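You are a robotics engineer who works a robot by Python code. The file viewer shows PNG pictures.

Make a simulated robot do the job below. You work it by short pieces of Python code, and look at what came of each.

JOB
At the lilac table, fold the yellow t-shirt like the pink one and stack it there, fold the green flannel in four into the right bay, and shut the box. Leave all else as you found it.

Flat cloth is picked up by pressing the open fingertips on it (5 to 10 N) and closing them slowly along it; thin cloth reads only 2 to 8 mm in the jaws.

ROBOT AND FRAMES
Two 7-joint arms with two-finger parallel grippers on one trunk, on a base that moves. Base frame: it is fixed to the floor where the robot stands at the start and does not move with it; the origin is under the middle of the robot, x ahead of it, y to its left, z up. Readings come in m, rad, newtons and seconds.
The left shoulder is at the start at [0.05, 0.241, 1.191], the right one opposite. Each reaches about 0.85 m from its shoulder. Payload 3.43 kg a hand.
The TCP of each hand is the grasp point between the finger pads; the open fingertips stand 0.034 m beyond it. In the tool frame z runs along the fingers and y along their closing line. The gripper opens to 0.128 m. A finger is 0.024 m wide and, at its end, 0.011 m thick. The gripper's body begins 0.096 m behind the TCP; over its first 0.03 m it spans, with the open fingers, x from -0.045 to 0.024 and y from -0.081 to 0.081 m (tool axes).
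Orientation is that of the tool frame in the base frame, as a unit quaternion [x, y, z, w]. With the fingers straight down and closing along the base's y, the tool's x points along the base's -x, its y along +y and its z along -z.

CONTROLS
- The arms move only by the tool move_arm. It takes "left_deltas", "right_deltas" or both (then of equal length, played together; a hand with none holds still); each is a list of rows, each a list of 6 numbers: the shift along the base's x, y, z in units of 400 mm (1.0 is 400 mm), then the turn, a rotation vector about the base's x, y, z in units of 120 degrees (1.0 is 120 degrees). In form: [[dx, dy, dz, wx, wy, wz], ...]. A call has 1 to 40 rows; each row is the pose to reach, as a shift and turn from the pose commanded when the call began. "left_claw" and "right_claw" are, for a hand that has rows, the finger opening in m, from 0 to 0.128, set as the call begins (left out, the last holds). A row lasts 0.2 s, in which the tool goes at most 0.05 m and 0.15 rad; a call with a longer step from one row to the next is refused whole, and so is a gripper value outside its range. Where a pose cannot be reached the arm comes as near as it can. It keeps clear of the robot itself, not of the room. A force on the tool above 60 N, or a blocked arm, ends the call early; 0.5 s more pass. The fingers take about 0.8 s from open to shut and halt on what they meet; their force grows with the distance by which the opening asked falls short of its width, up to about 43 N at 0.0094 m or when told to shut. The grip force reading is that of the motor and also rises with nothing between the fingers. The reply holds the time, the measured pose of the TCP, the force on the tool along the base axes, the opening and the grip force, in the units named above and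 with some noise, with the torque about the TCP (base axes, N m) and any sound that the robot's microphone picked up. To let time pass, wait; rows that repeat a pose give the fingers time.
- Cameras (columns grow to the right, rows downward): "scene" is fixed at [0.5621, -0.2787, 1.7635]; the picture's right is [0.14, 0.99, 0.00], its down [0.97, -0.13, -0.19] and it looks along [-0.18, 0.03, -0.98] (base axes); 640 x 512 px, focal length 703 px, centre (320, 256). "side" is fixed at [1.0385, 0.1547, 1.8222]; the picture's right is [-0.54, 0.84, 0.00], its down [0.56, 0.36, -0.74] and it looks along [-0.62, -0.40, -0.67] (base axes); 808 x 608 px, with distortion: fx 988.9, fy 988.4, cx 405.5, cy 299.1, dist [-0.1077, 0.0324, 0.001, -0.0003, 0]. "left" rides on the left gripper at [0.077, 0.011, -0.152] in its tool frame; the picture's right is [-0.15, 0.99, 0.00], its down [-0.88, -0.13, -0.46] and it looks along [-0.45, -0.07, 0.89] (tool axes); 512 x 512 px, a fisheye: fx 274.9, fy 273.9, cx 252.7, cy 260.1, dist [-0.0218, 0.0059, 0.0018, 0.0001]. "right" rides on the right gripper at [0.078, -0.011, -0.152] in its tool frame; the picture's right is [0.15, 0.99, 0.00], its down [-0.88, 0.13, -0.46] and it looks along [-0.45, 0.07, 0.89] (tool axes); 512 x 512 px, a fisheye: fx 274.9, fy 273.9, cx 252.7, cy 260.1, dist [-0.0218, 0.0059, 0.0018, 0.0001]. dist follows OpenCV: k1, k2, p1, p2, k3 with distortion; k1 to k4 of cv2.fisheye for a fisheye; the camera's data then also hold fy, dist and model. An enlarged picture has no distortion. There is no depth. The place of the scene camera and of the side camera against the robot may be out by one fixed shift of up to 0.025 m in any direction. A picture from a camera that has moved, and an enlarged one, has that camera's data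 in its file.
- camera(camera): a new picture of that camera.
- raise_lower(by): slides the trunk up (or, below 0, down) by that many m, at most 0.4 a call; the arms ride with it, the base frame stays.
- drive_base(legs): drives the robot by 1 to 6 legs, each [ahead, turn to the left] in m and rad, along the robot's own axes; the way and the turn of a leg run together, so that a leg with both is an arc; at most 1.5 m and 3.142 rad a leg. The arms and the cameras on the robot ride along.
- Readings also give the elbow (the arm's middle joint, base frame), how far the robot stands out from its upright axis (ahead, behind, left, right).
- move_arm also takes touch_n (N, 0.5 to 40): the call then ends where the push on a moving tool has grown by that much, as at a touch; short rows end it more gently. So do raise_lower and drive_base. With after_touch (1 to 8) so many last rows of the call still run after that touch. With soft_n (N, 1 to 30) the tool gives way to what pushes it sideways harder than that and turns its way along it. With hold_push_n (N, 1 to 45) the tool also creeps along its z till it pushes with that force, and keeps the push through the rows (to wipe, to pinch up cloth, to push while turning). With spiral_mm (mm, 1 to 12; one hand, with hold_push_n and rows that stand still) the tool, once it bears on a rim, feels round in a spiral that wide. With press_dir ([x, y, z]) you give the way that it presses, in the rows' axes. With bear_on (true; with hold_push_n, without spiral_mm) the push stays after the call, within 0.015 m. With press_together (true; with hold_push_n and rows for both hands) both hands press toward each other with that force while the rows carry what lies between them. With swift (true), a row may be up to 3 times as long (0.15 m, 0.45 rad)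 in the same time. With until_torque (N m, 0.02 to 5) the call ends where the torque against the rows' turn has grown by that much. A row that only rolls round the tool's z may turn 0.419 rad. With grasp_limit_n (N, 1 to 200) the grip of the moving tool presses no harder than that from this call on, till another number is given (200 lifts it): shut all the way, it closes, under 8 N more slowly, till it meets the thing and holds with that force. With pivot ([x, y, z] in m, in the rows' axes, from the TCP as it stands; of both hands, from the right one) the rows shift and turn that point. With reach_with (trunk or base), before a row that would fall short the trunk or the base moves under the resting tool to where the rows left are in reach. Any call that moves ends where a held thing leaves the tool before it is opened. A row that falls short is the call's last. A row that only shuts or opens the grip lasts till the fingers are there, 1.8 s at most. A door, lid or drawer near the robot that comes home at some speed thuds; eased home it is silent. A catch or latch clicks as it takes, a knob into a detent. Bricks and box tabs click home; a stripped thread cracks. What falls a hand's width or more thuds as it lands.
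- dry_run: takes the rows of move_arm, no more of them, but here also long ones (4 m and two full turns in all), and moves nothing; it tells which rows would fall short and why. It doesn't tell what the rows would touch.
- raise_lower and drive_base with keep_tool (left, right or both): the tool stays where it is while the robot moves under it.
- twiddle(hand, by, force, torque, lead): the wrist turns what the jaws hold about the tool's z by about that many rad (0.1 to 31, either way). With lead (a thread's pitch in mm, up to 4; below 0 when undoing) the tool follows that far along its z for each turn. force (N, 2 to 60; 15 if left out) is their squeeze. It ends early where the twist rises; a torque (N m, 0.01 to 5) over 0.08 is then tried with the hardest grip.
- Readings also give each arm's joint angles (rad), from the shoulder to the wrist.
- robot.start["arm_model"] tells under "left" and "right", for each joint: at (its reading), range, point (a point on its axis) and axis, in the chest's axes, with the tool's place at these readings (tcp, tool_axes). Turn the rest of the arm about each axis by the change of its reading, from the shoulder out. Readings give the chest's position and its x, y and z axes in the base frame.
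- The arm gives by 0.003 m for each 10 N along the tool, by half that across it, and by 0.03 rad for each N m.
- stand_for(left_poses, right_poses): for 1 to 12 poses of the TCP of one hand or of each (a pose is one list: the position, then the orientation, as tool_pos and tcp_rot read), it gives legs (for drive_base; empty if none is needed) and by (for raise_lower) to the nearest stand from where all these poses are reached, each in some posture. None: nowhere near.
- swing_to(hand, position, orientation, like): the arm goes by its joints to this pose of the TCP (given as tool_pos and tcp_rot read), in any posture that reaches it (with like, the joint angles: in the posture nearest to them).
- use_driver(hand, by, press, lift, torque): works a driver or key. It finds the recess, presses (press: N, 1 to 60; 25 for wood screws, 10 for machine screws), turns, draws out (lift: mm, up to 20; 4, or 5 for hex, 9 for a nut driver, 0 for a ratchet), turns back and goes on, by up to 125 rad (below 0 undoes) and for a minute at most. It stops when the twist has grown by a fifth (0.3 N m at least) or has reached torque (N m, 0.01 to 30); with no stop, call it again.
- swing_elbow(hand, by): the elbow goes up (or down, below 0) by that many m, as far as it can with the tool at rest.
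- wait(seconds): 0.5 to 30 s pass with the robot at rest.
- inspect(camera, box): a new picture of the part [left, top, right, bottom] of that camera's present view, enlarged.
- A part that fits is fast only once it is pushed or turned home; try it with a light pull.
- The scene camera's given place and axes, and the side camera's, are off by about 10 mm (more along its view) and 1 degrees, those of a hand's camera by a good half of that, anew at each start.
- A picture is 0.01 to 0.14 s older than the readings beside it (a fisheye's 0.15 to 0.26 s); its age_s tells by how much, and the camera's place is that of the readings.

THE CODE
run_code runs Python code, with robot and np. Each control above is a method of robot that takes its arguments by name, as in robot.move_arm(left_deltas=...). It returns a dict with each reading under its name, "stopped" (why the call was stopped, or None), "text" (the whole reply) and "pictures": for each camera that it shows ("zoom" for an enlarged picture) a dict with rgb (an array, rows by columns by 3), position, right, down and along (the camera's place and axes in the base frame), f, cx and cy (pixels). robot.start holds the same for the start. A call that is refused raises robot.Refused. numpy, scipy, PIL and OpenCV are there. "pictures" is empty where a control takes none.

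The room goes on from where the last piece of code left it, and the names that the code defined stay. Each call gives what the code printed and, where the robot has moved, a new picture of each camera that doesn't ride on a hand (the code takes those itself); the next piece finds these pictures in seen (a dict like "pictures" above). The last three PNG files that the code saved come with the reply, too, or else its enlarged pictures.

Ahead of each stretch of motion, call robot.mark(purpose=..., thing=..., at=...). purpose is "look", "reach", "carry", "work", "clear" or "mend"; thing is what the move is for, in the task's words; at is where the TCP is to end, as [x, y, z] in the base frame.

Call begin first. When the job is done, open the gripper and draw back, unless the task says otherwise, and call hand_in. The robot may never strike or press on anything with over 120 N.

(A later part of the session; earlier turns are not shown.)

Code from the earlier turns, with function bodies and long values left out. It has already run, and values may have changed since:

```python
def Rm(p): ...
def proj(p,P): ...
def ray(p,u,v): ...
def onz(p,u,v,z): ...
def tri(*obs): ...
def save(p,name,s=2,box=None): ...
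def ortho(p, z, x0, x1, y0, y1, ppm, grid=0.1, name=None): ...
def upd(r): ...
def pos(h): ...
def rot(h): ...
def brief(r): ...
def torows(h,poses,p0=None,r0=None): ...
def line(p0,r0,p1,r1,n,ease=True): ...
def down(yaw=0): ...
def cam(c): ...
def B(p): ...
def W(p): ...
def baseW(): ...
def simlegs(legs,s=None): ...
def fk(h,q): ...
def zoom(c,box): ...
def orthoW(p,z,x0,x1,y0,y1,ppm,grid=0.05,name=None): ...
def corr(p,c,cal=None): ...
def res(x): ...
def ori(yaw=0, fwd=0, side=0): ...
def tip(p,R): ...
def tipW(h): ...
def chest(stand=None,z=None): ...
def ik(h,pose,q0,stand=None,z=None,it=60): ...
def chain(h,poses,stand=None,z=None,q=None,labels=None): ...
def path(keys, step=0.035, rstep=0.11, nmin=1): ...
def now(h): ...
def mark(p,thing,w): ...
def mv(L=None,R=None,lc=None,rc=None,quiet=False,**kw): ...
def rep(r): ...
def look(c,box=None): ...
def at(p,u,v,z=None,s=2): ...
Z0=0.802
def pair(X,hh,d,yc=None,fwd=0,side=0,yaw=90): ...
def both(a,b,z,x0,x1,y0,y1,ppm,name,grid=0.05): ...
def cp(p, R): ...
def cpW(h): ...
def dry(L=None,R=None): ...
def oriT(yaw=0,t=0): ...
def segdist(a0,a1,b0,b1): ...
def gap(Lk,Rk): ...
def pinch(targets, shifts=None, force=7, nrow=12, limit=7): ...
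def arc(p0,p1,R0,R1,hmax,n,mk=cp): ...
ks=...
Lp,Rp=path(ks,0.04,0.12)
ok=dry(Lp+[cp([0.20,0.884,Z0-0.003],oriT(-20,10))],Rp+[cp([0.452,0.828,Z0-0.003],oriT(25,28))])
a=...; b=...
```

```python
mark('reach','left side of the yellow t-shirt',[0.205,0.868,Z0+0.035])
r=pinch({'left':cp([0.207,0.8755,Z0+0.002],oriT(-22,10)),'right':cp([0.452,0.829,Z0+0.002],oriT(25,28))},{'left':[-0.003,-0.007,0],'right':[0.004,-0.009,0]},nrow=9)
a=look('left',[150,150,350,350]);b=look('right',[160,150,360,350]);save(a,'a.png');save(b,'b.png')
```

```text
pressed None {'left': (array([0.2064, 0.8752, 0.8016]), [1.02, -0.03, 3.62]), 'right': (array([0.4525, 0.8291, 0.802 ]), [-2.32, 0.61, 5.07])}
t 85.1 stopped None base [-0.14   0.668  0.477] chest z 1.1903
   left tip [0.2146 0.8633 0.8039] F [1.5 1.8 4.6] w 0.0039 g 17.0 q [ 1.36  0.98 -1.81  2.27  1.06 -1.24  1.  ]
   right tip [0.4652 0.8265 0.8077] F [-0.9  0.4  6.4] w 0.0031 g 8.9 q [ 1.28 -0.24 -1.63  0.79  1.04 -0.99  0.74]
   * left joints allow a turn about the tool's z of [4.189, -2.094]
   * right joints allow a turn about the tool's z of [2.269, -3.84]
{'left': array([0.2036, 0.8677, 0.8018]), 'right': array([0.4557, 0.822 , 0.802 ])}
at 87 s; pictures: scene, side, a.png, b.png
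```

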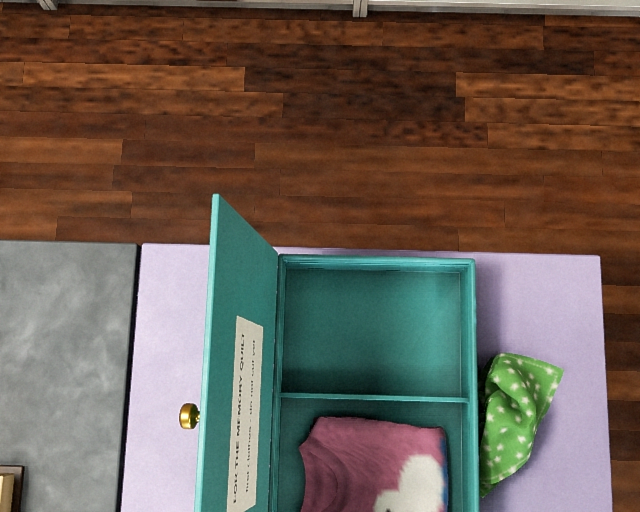

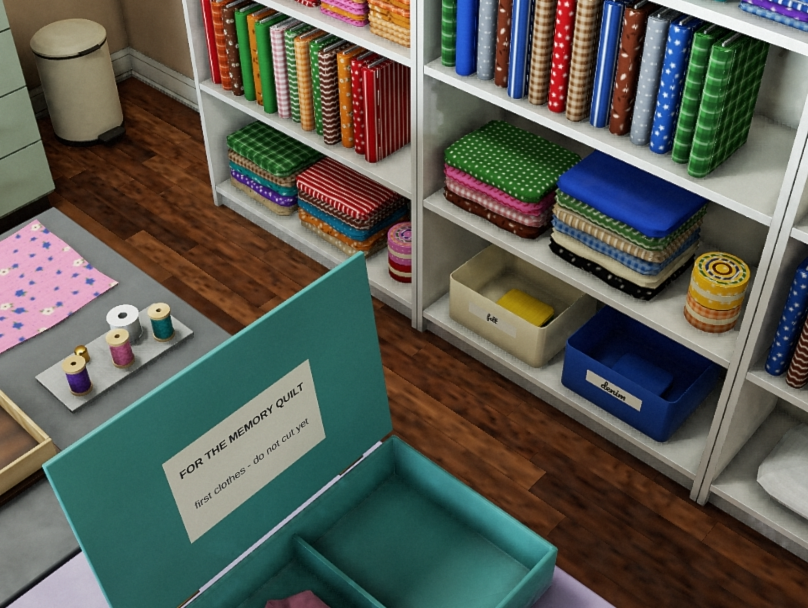

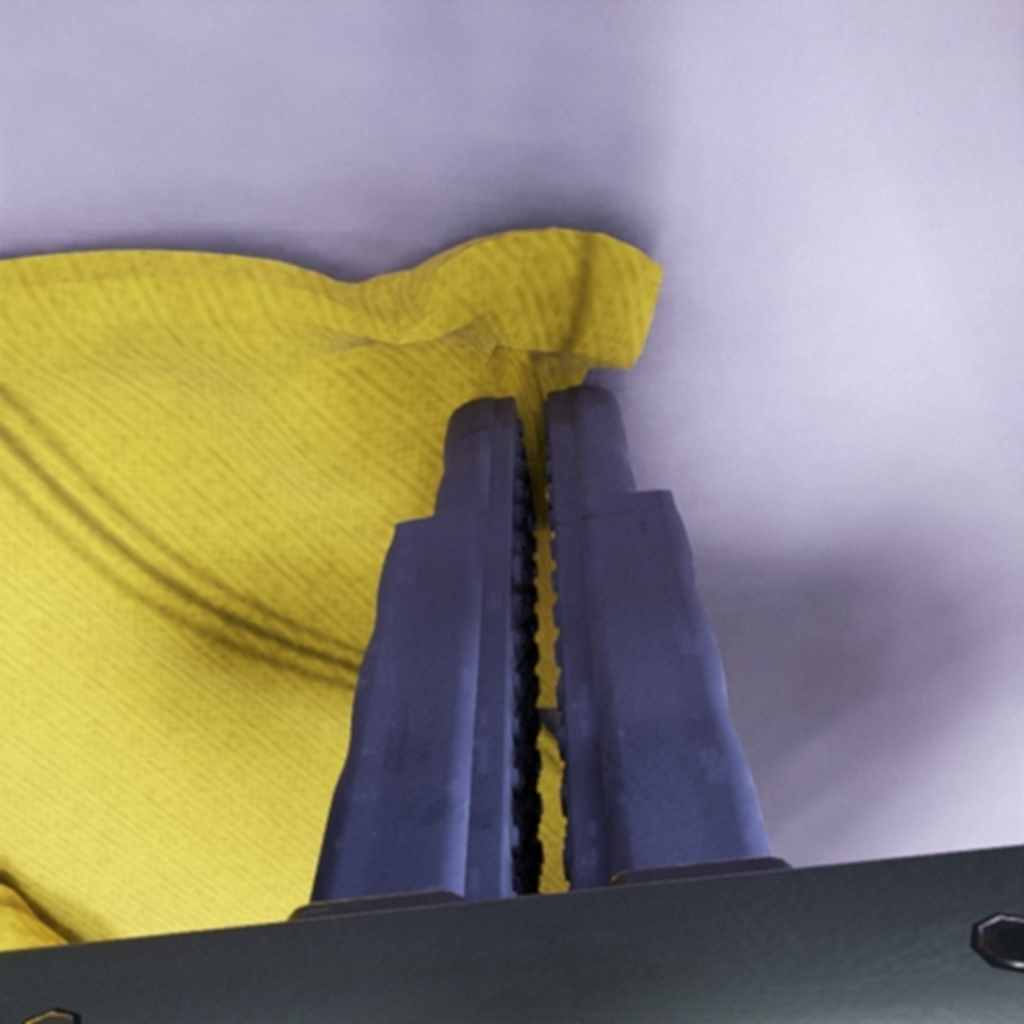

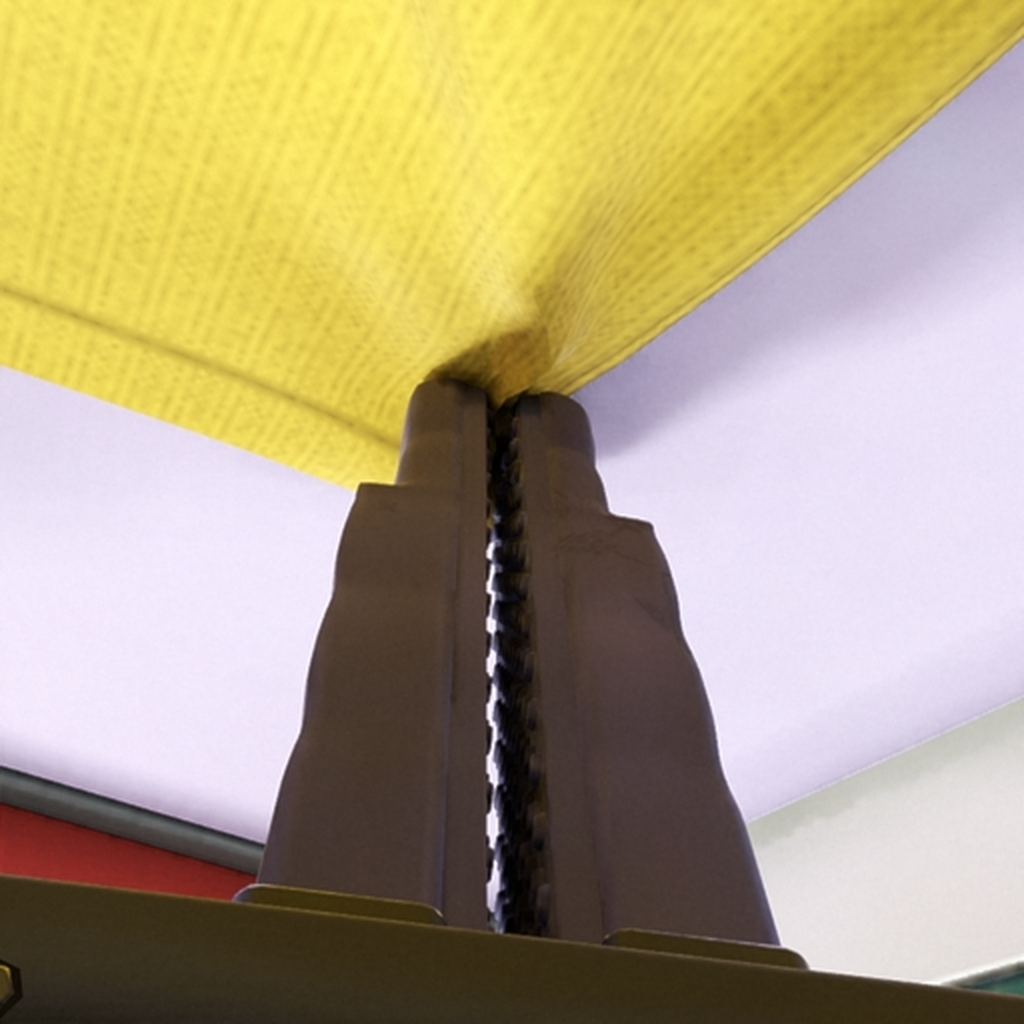

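```python
mark('work','left side of the yellow t-shirt: fold in',[0.226,0.655,Z0+0.05])
Lp=arc(cpW('left'),[0.222,0.657,Z0+0.020],rot('left'),ori(22,24,-8),0.082,17)
Rp=arc(cpW('right'),[0.461,0.752,Z0+0.010],rot('right'),oriT(8,24),0.028,17)
print(gap(Lp[-1:],Rp[-1:]))
if dry(Lp,Rp): r=mv(Lp,Rp,lc=0,rc=0,grasp_limit_n=25)
a=look('left');b=look('right');save(a,'a.png');save(b,'b.png');both(a,b,0.803,0.05,0.55,0.48,0.92,1600,'c.png',0.02)
```

```text
[np.float64(0.171)]
dry: every row is in reach
t 91.7 stopped None base [-0.14   0.668  0.477] chest z 1.1895
   left tip [0.2317 0.6626 0.8237] F [1.1 0.7 0.7] w 0.0035 g 27.0 q [ 1.25  0.31 -1.74  2.14  0.73 -1.51  2.3 ]
   right tip [0.4727 0.7514 0.8136] F [-0.4 -0.1  4.8] w 0.0027 g 23.4 q [ 1.31 -0.12 -1.6   0.91  1.01 -1.18  1.02]
   * left joints allow a turn about the tool's z of [4.014, -1.745]
   * right joints allow a turn about the tool's z of [2.094, -4.014]
at 92 s; pictures: scene, side, a.png, b.png, c.png
```

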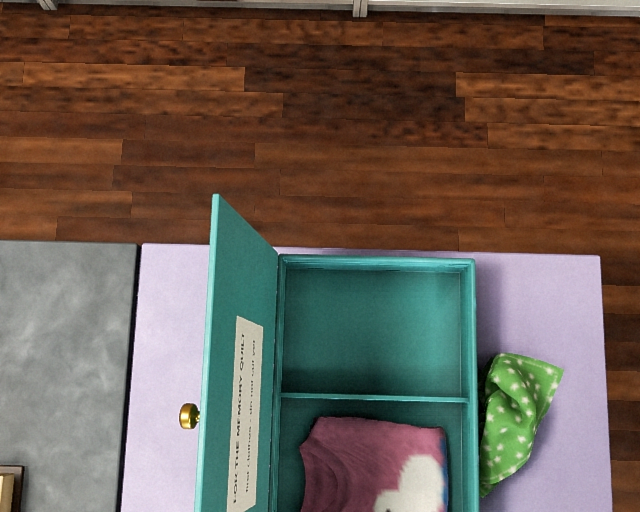

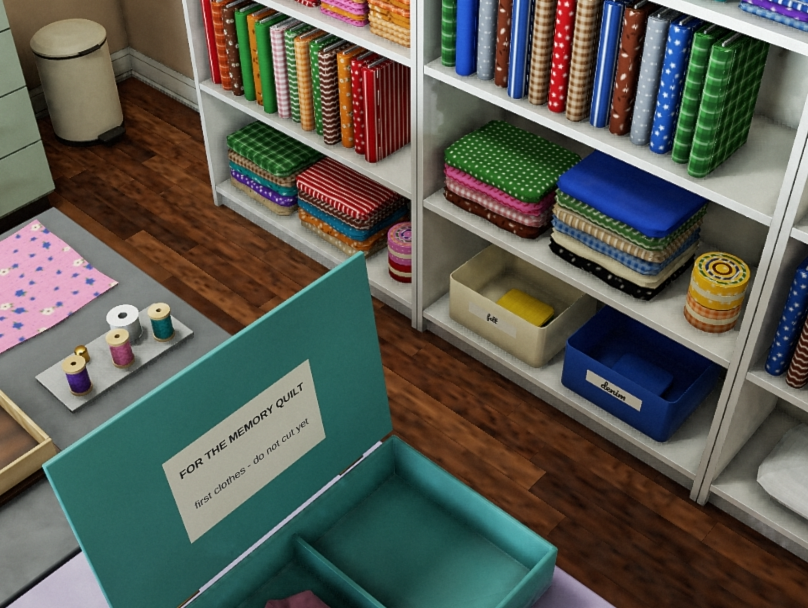

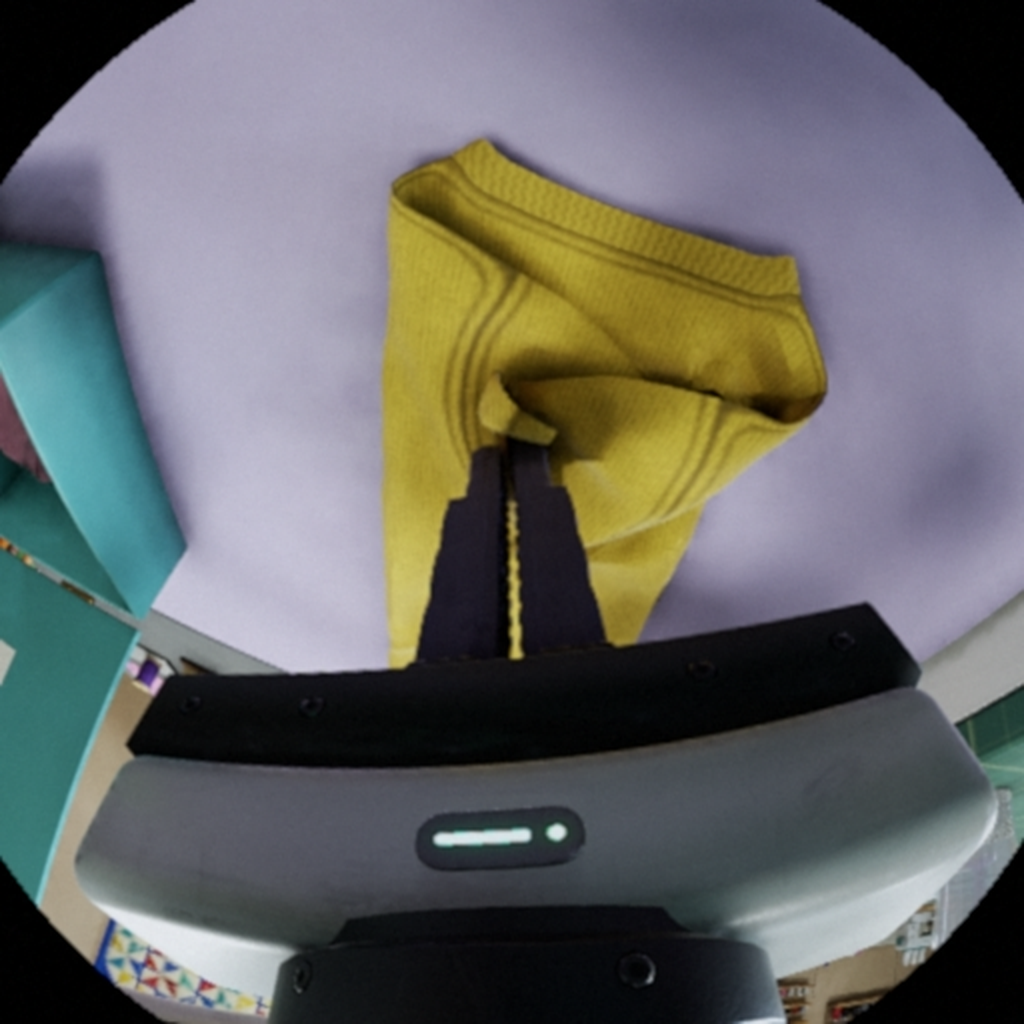

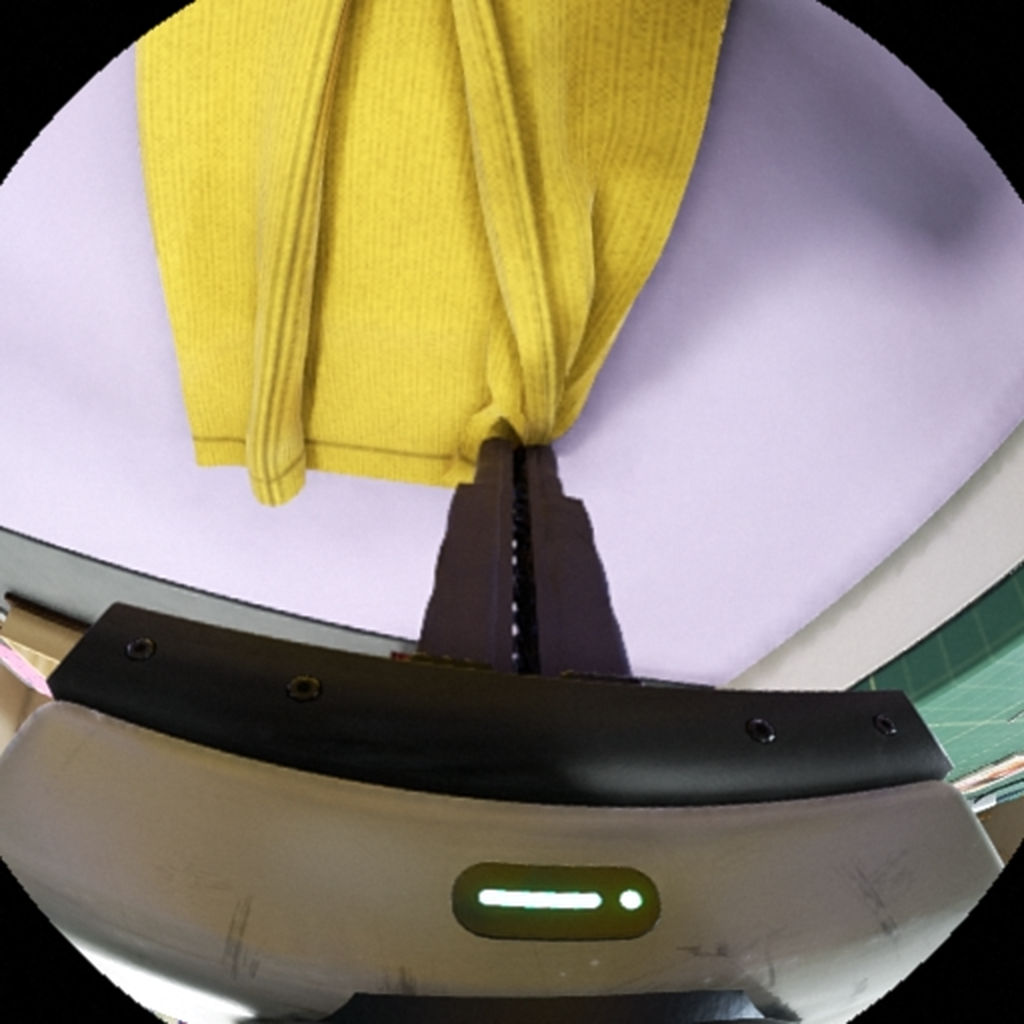

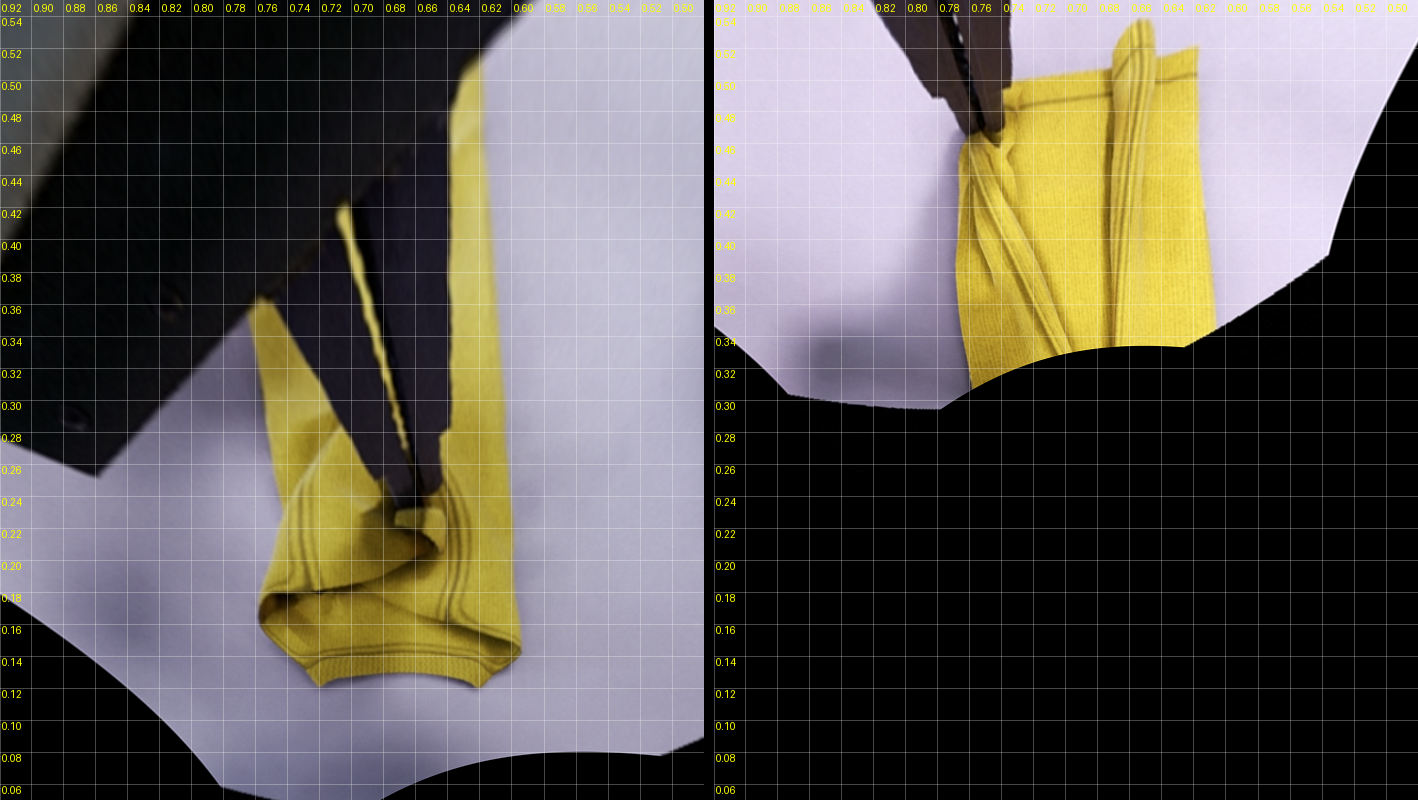

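```python
mark('clear','left side of the yellow t-shirt',[0.22,0.74,Z0+0.15])
pl=cpW('left');pr=cpW('right')
Lp,Rp=path([(now('left'),now('right')),(cp(pl+[0,-0.003,0.001],rot('left')),cp(pr+[0,-0.002,0.001],rot('right'))),(cp(pl+[0,-0.007,0.003],rot('left')),cp(pr+[0,-0.004,0.003],rot('right'))),(cp(pl+[0,-0.012,0.012],rot('left')),cp(pr+[0,-0.007,0.012],rot('right'))),(cp(pl+[0,-0.012,0.035],rot('left')),cp(pr+[0,-0.01,0.035],rot('right'))),
 (tip([0.22,0.73,Z0+0.10],ori(-5,14,-8)),tip([0.45,0.68,Z0+0.10],ori(25,18,5))),(tip([0.22,0.79,Z0+0.14],ori(-35,6,-10)),tip([0.40,0.59,Z0+0.14],ori(45,10,8)))],0.035,0.125)
if dry(Lp,Rp): r=mv(Lp,Rp,lc=0.035,rc=0.035)
a=look('left');b=look('right');save(a,'a.png');save(b,'b.png');both(a,b,0.803,0.05,0.55,0.48,0.92,1600,'c.png',0.02)
```

```text
dry: every row is in reach
t 95.4 stopped None base [-0.14   0.668  0.477] chest z 1.189
   left tip [0.2209 0.7896 0.9417] F [0.3 1.7 0.9] w 0.0355 g 0.2 q [ 1.56  0.84 -1.5   2.26  1.53 -1.44  0.82]
   right tip [0.3993 0.5897 0.9405] F [0.2 0.4 0.1] w 0.0347 g 0.0 q [ 1.52  0.49 -1.46  1.56  1.44 -1.46  0.3 ]
   * left joints allow a turn about the tool's z of [3.84, -2.094]
   * right joints allow a turn about the tool's z of [2.967, -3.316]
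at 95 s; pictures: scene, side, a.png, b.png, c.png
```

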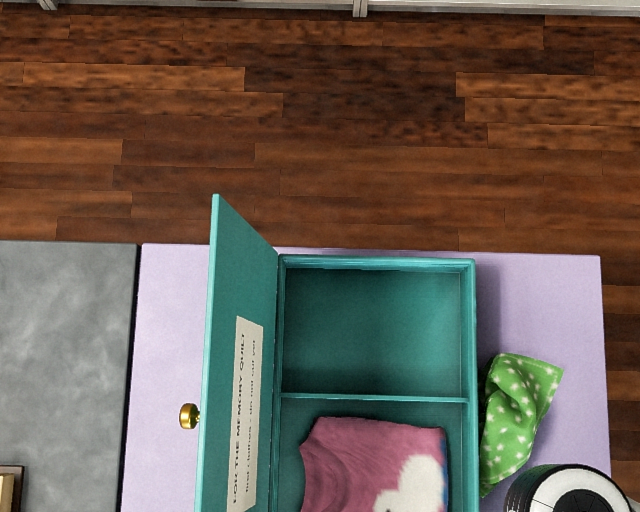

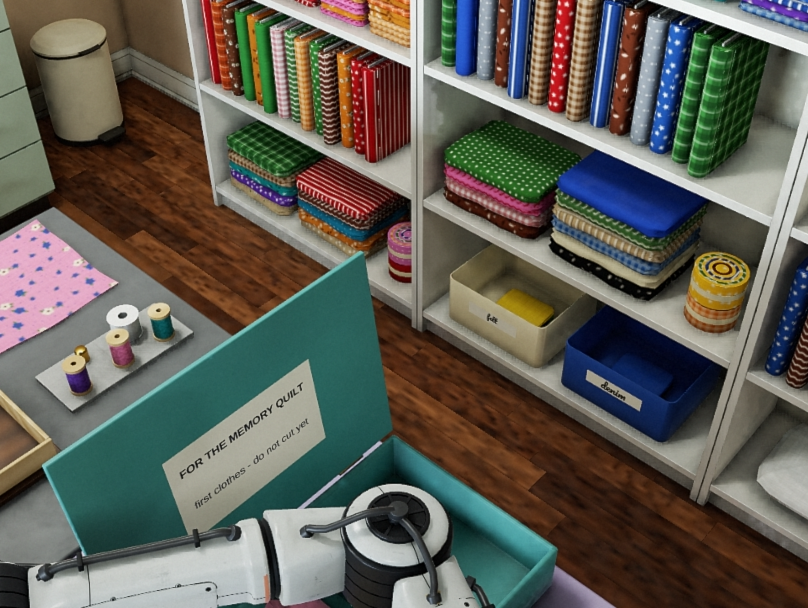

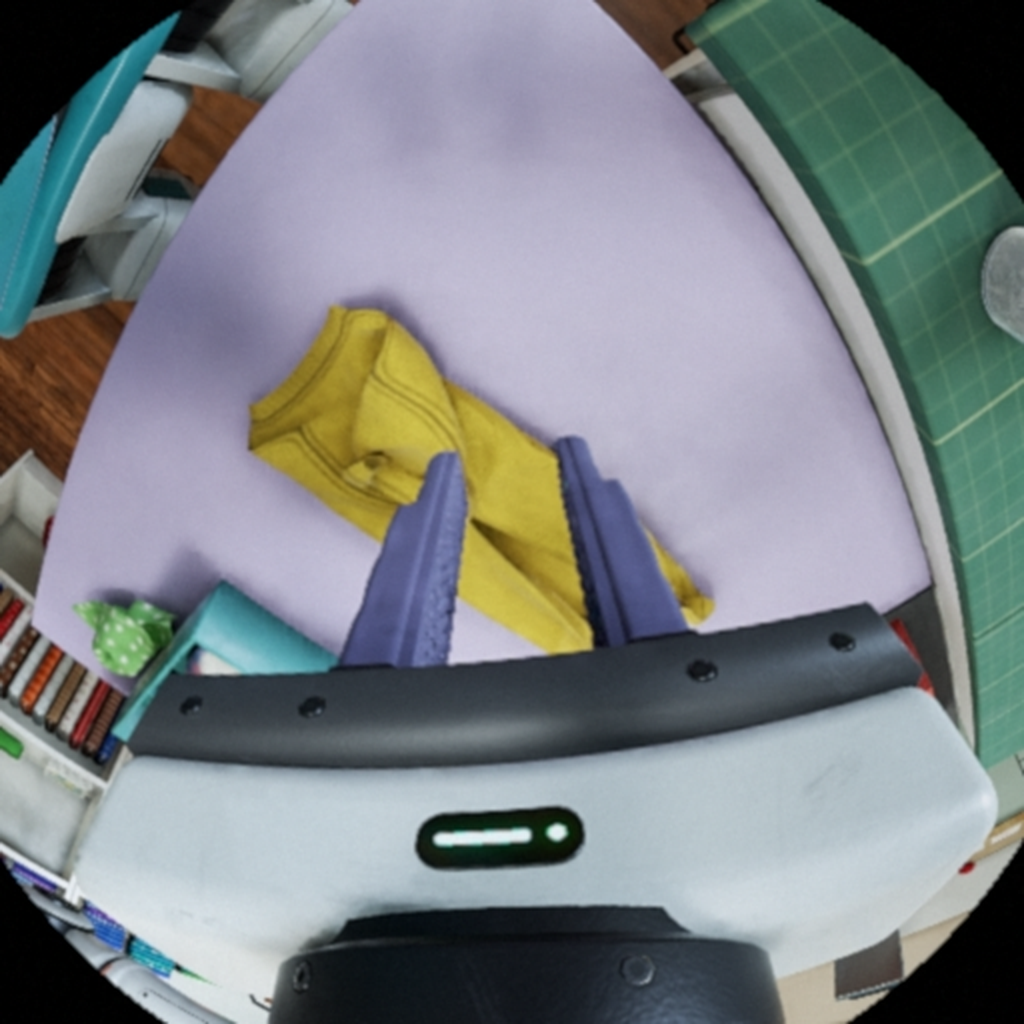

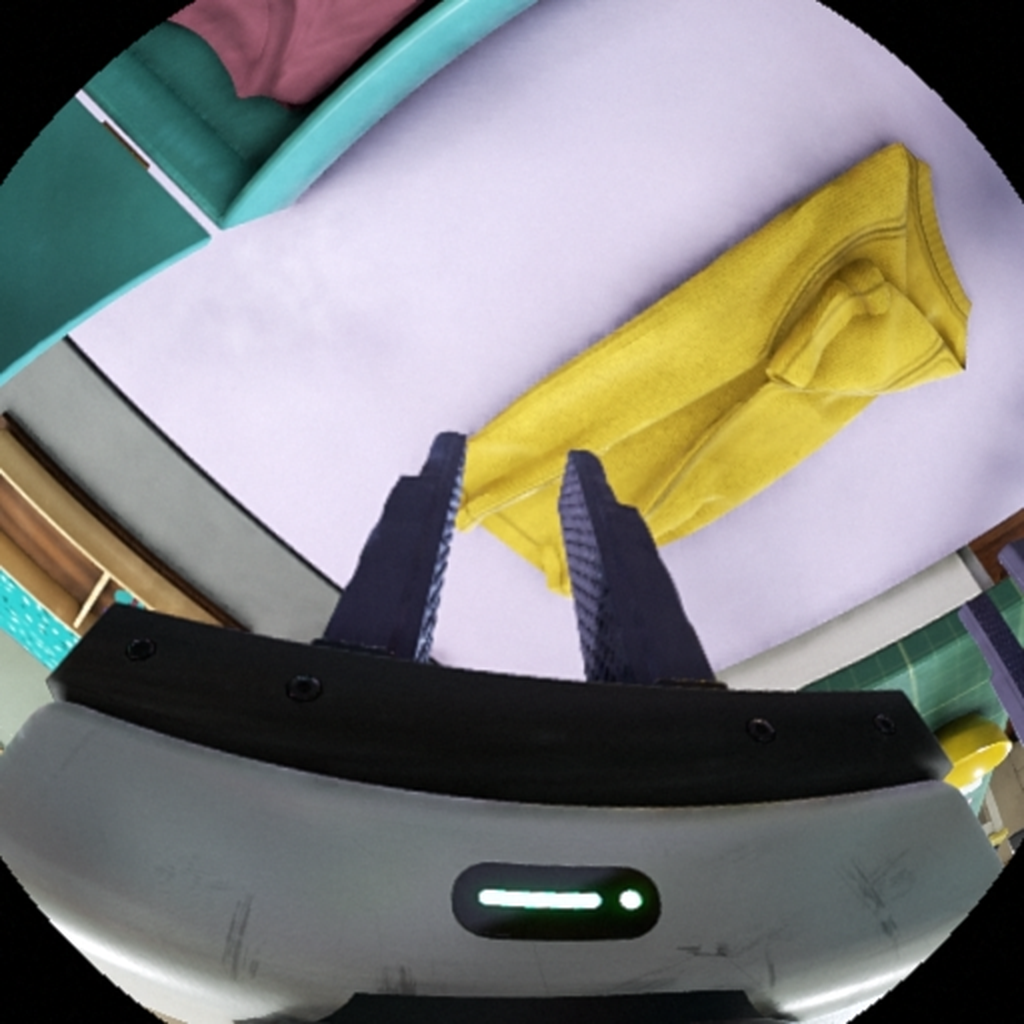

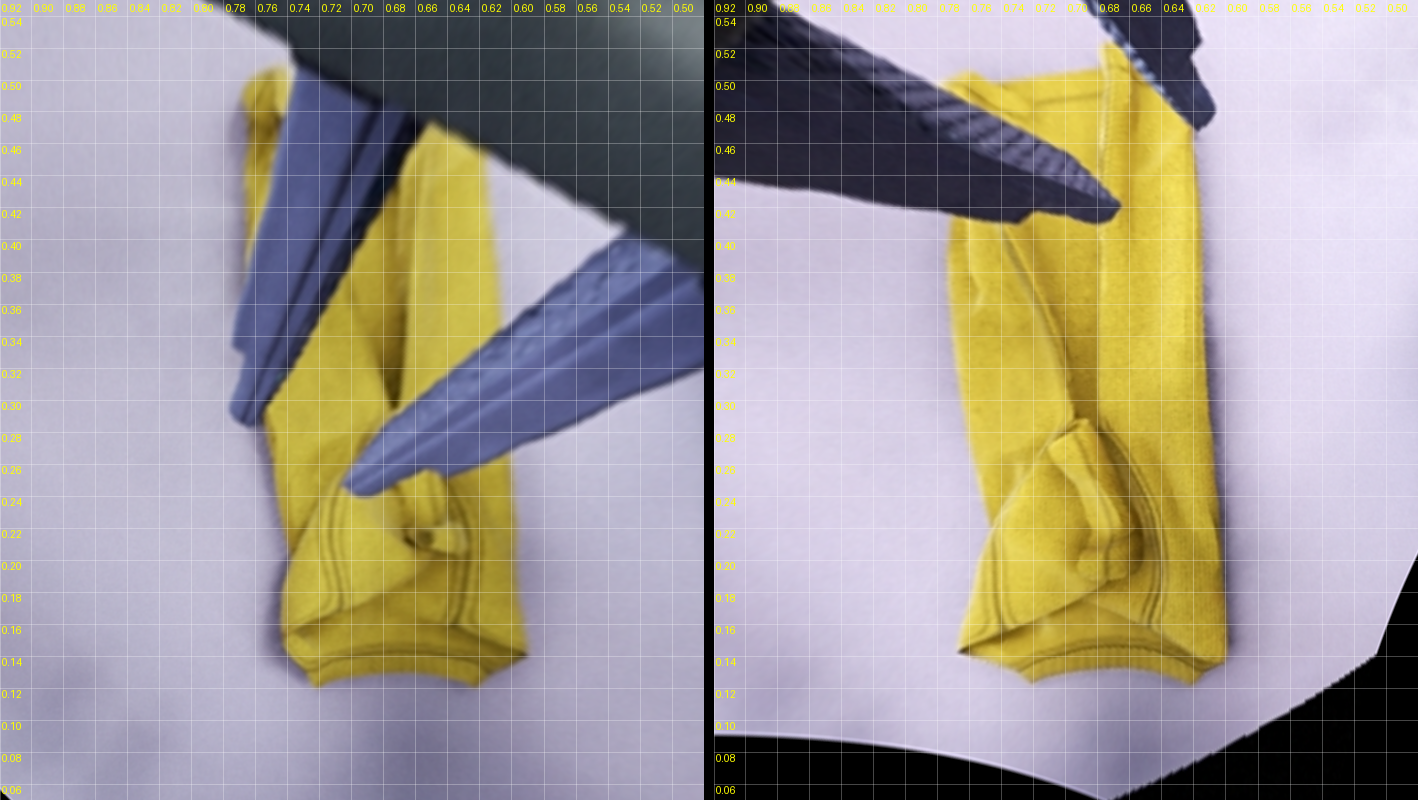

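```python
za=look('left',[110,130,270,290]);zb=look('right',[350,50,500,220]);zc=look('right',[210,170,390,320]);zd=look('left',[280,230,380,330])
save(za,'a.png');save(zc,'b.png');save(zd,'c.png')
```

```text
at 95 s; pictures: a.png, b.png, c.png
```

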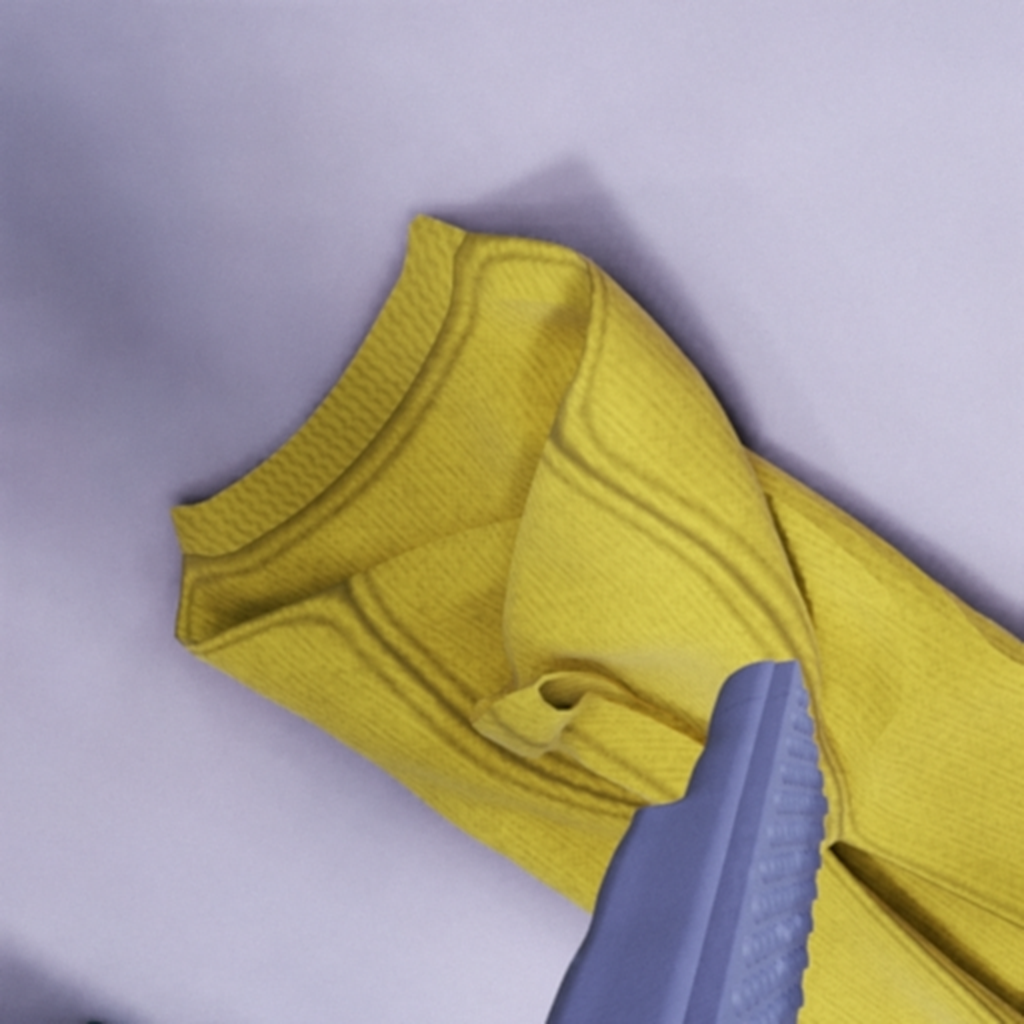

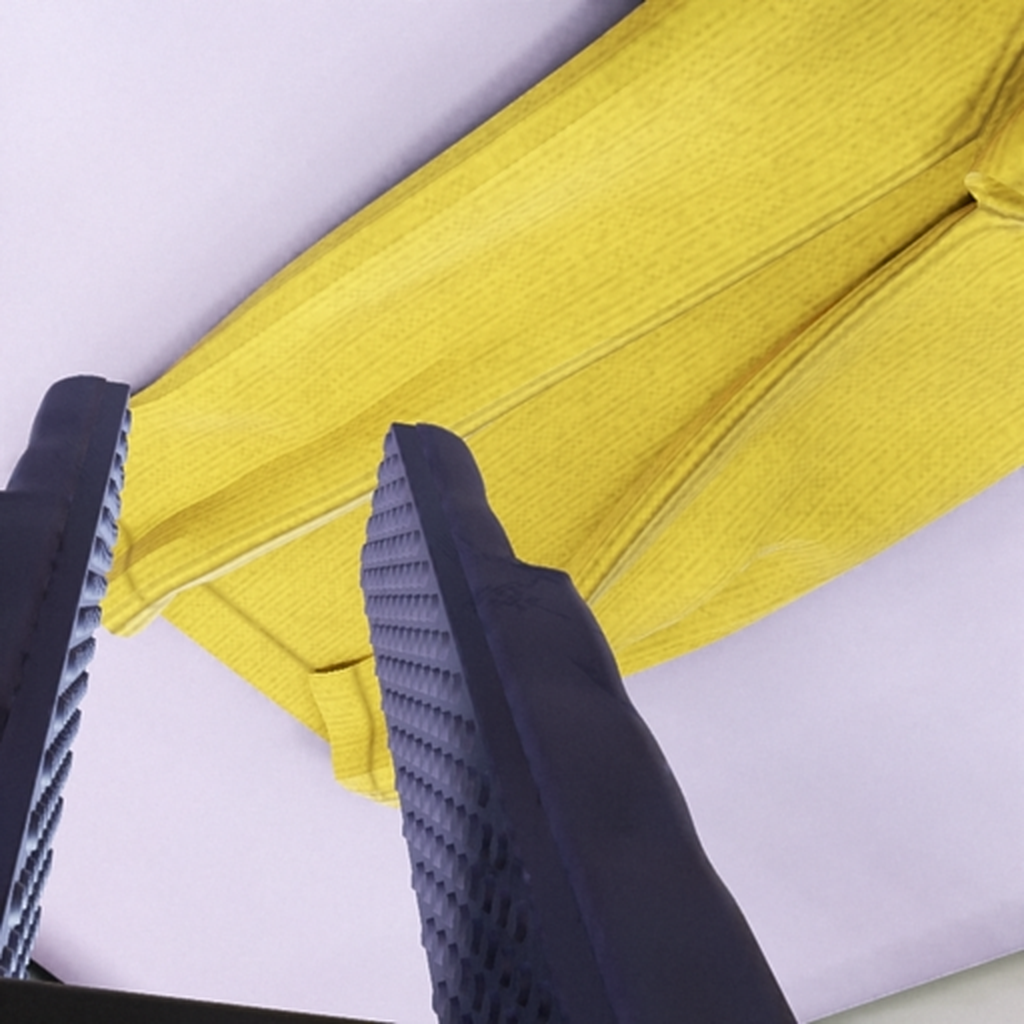

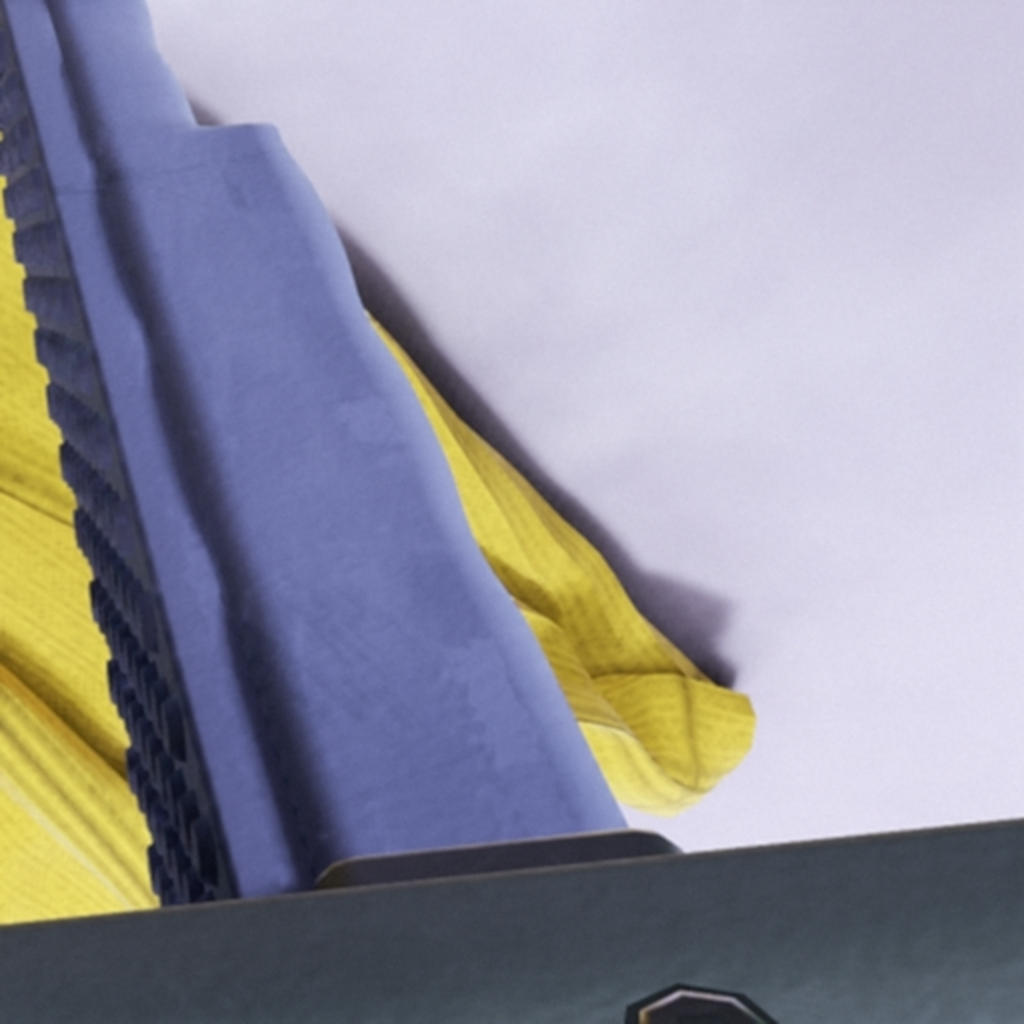

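```python
gl=([0.468,0.745],oriT(-56,24));gr=([0.484,0.637],oriT(64,24))
ks=[(now('left'),now('right')),(cp([0.40,0.765,Z0+0.105],oriT(-50,20)),cp([0.465,0.62,Z0+0.09],oriT(58,20))),(cp(gl[0]+[Z0+0.05],gl[1]),cp(gr[0]+[Z0+0.05],gr[1]))]
Lp,Rp=path(ks,0.04,0.12)
el=[cp(gl[0]+[Z0-0.002],gl[1]),cp([0.31,0.737,Z0+0.14],oriT(-75,22)),cp([0.147,0.728,Z0+0.015],oriT(-90,22))];er=[cp(gr[0]+[Z0-0.002],gr[1]),cp([0.32,0.628,Z0+0.14],oriT(80,22)),cp([0.15,0.618,Z0+0.015],oriT(92,22))]
print(gap(Lp[-1:]+el,Rp[-1:]+er))
if dry(Lp+el,Rp+er):
    mark('reach','hem of the yellow t-shirt',[0.468,0.745,Z0+0.08])
    r=mv(Lp,Rp,lc=0.032,rc=0.032)
    a=look('left',[110,90,400,380]);b=look('right',[110,90,400,380]);save(a,'a.png');save(b,'b.png')
    both(a,b,0.805,0.36,0.56,0.58,0.80,3200,'c.png',0.01)
```

```text
[np.float64(0.114), np.float64(0.114), np.float64(0.113), np.float64(0.113)]
dry: every row is in reach
t 97.6 stopped None base [-0.14   0.668  0.477] chest z 1.1896
   left tip [0.4739 0.7362 0.8568] F [0.6 0.4 1.5] w 0.0324 g 0.2 q [ 1.36  0.43 -1.49  1.23  1.48 -1.09 -0.21]
   right tip [0.4883 0.6469 0.8563] F [ 0.2 -1.8  0.7] w 0.032 g 0.0 q [ 1.33  0.28 -1.41  1.02  1.49 -1.15 -0.43]
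   * left joints allow a turn about the tool's z of [2.793, -3.142]
   * right joints allow a turn about the tool's z of [3.491, -2.443]
at 98 s; pictures: scene, side, a.png, b.png, c.png
```

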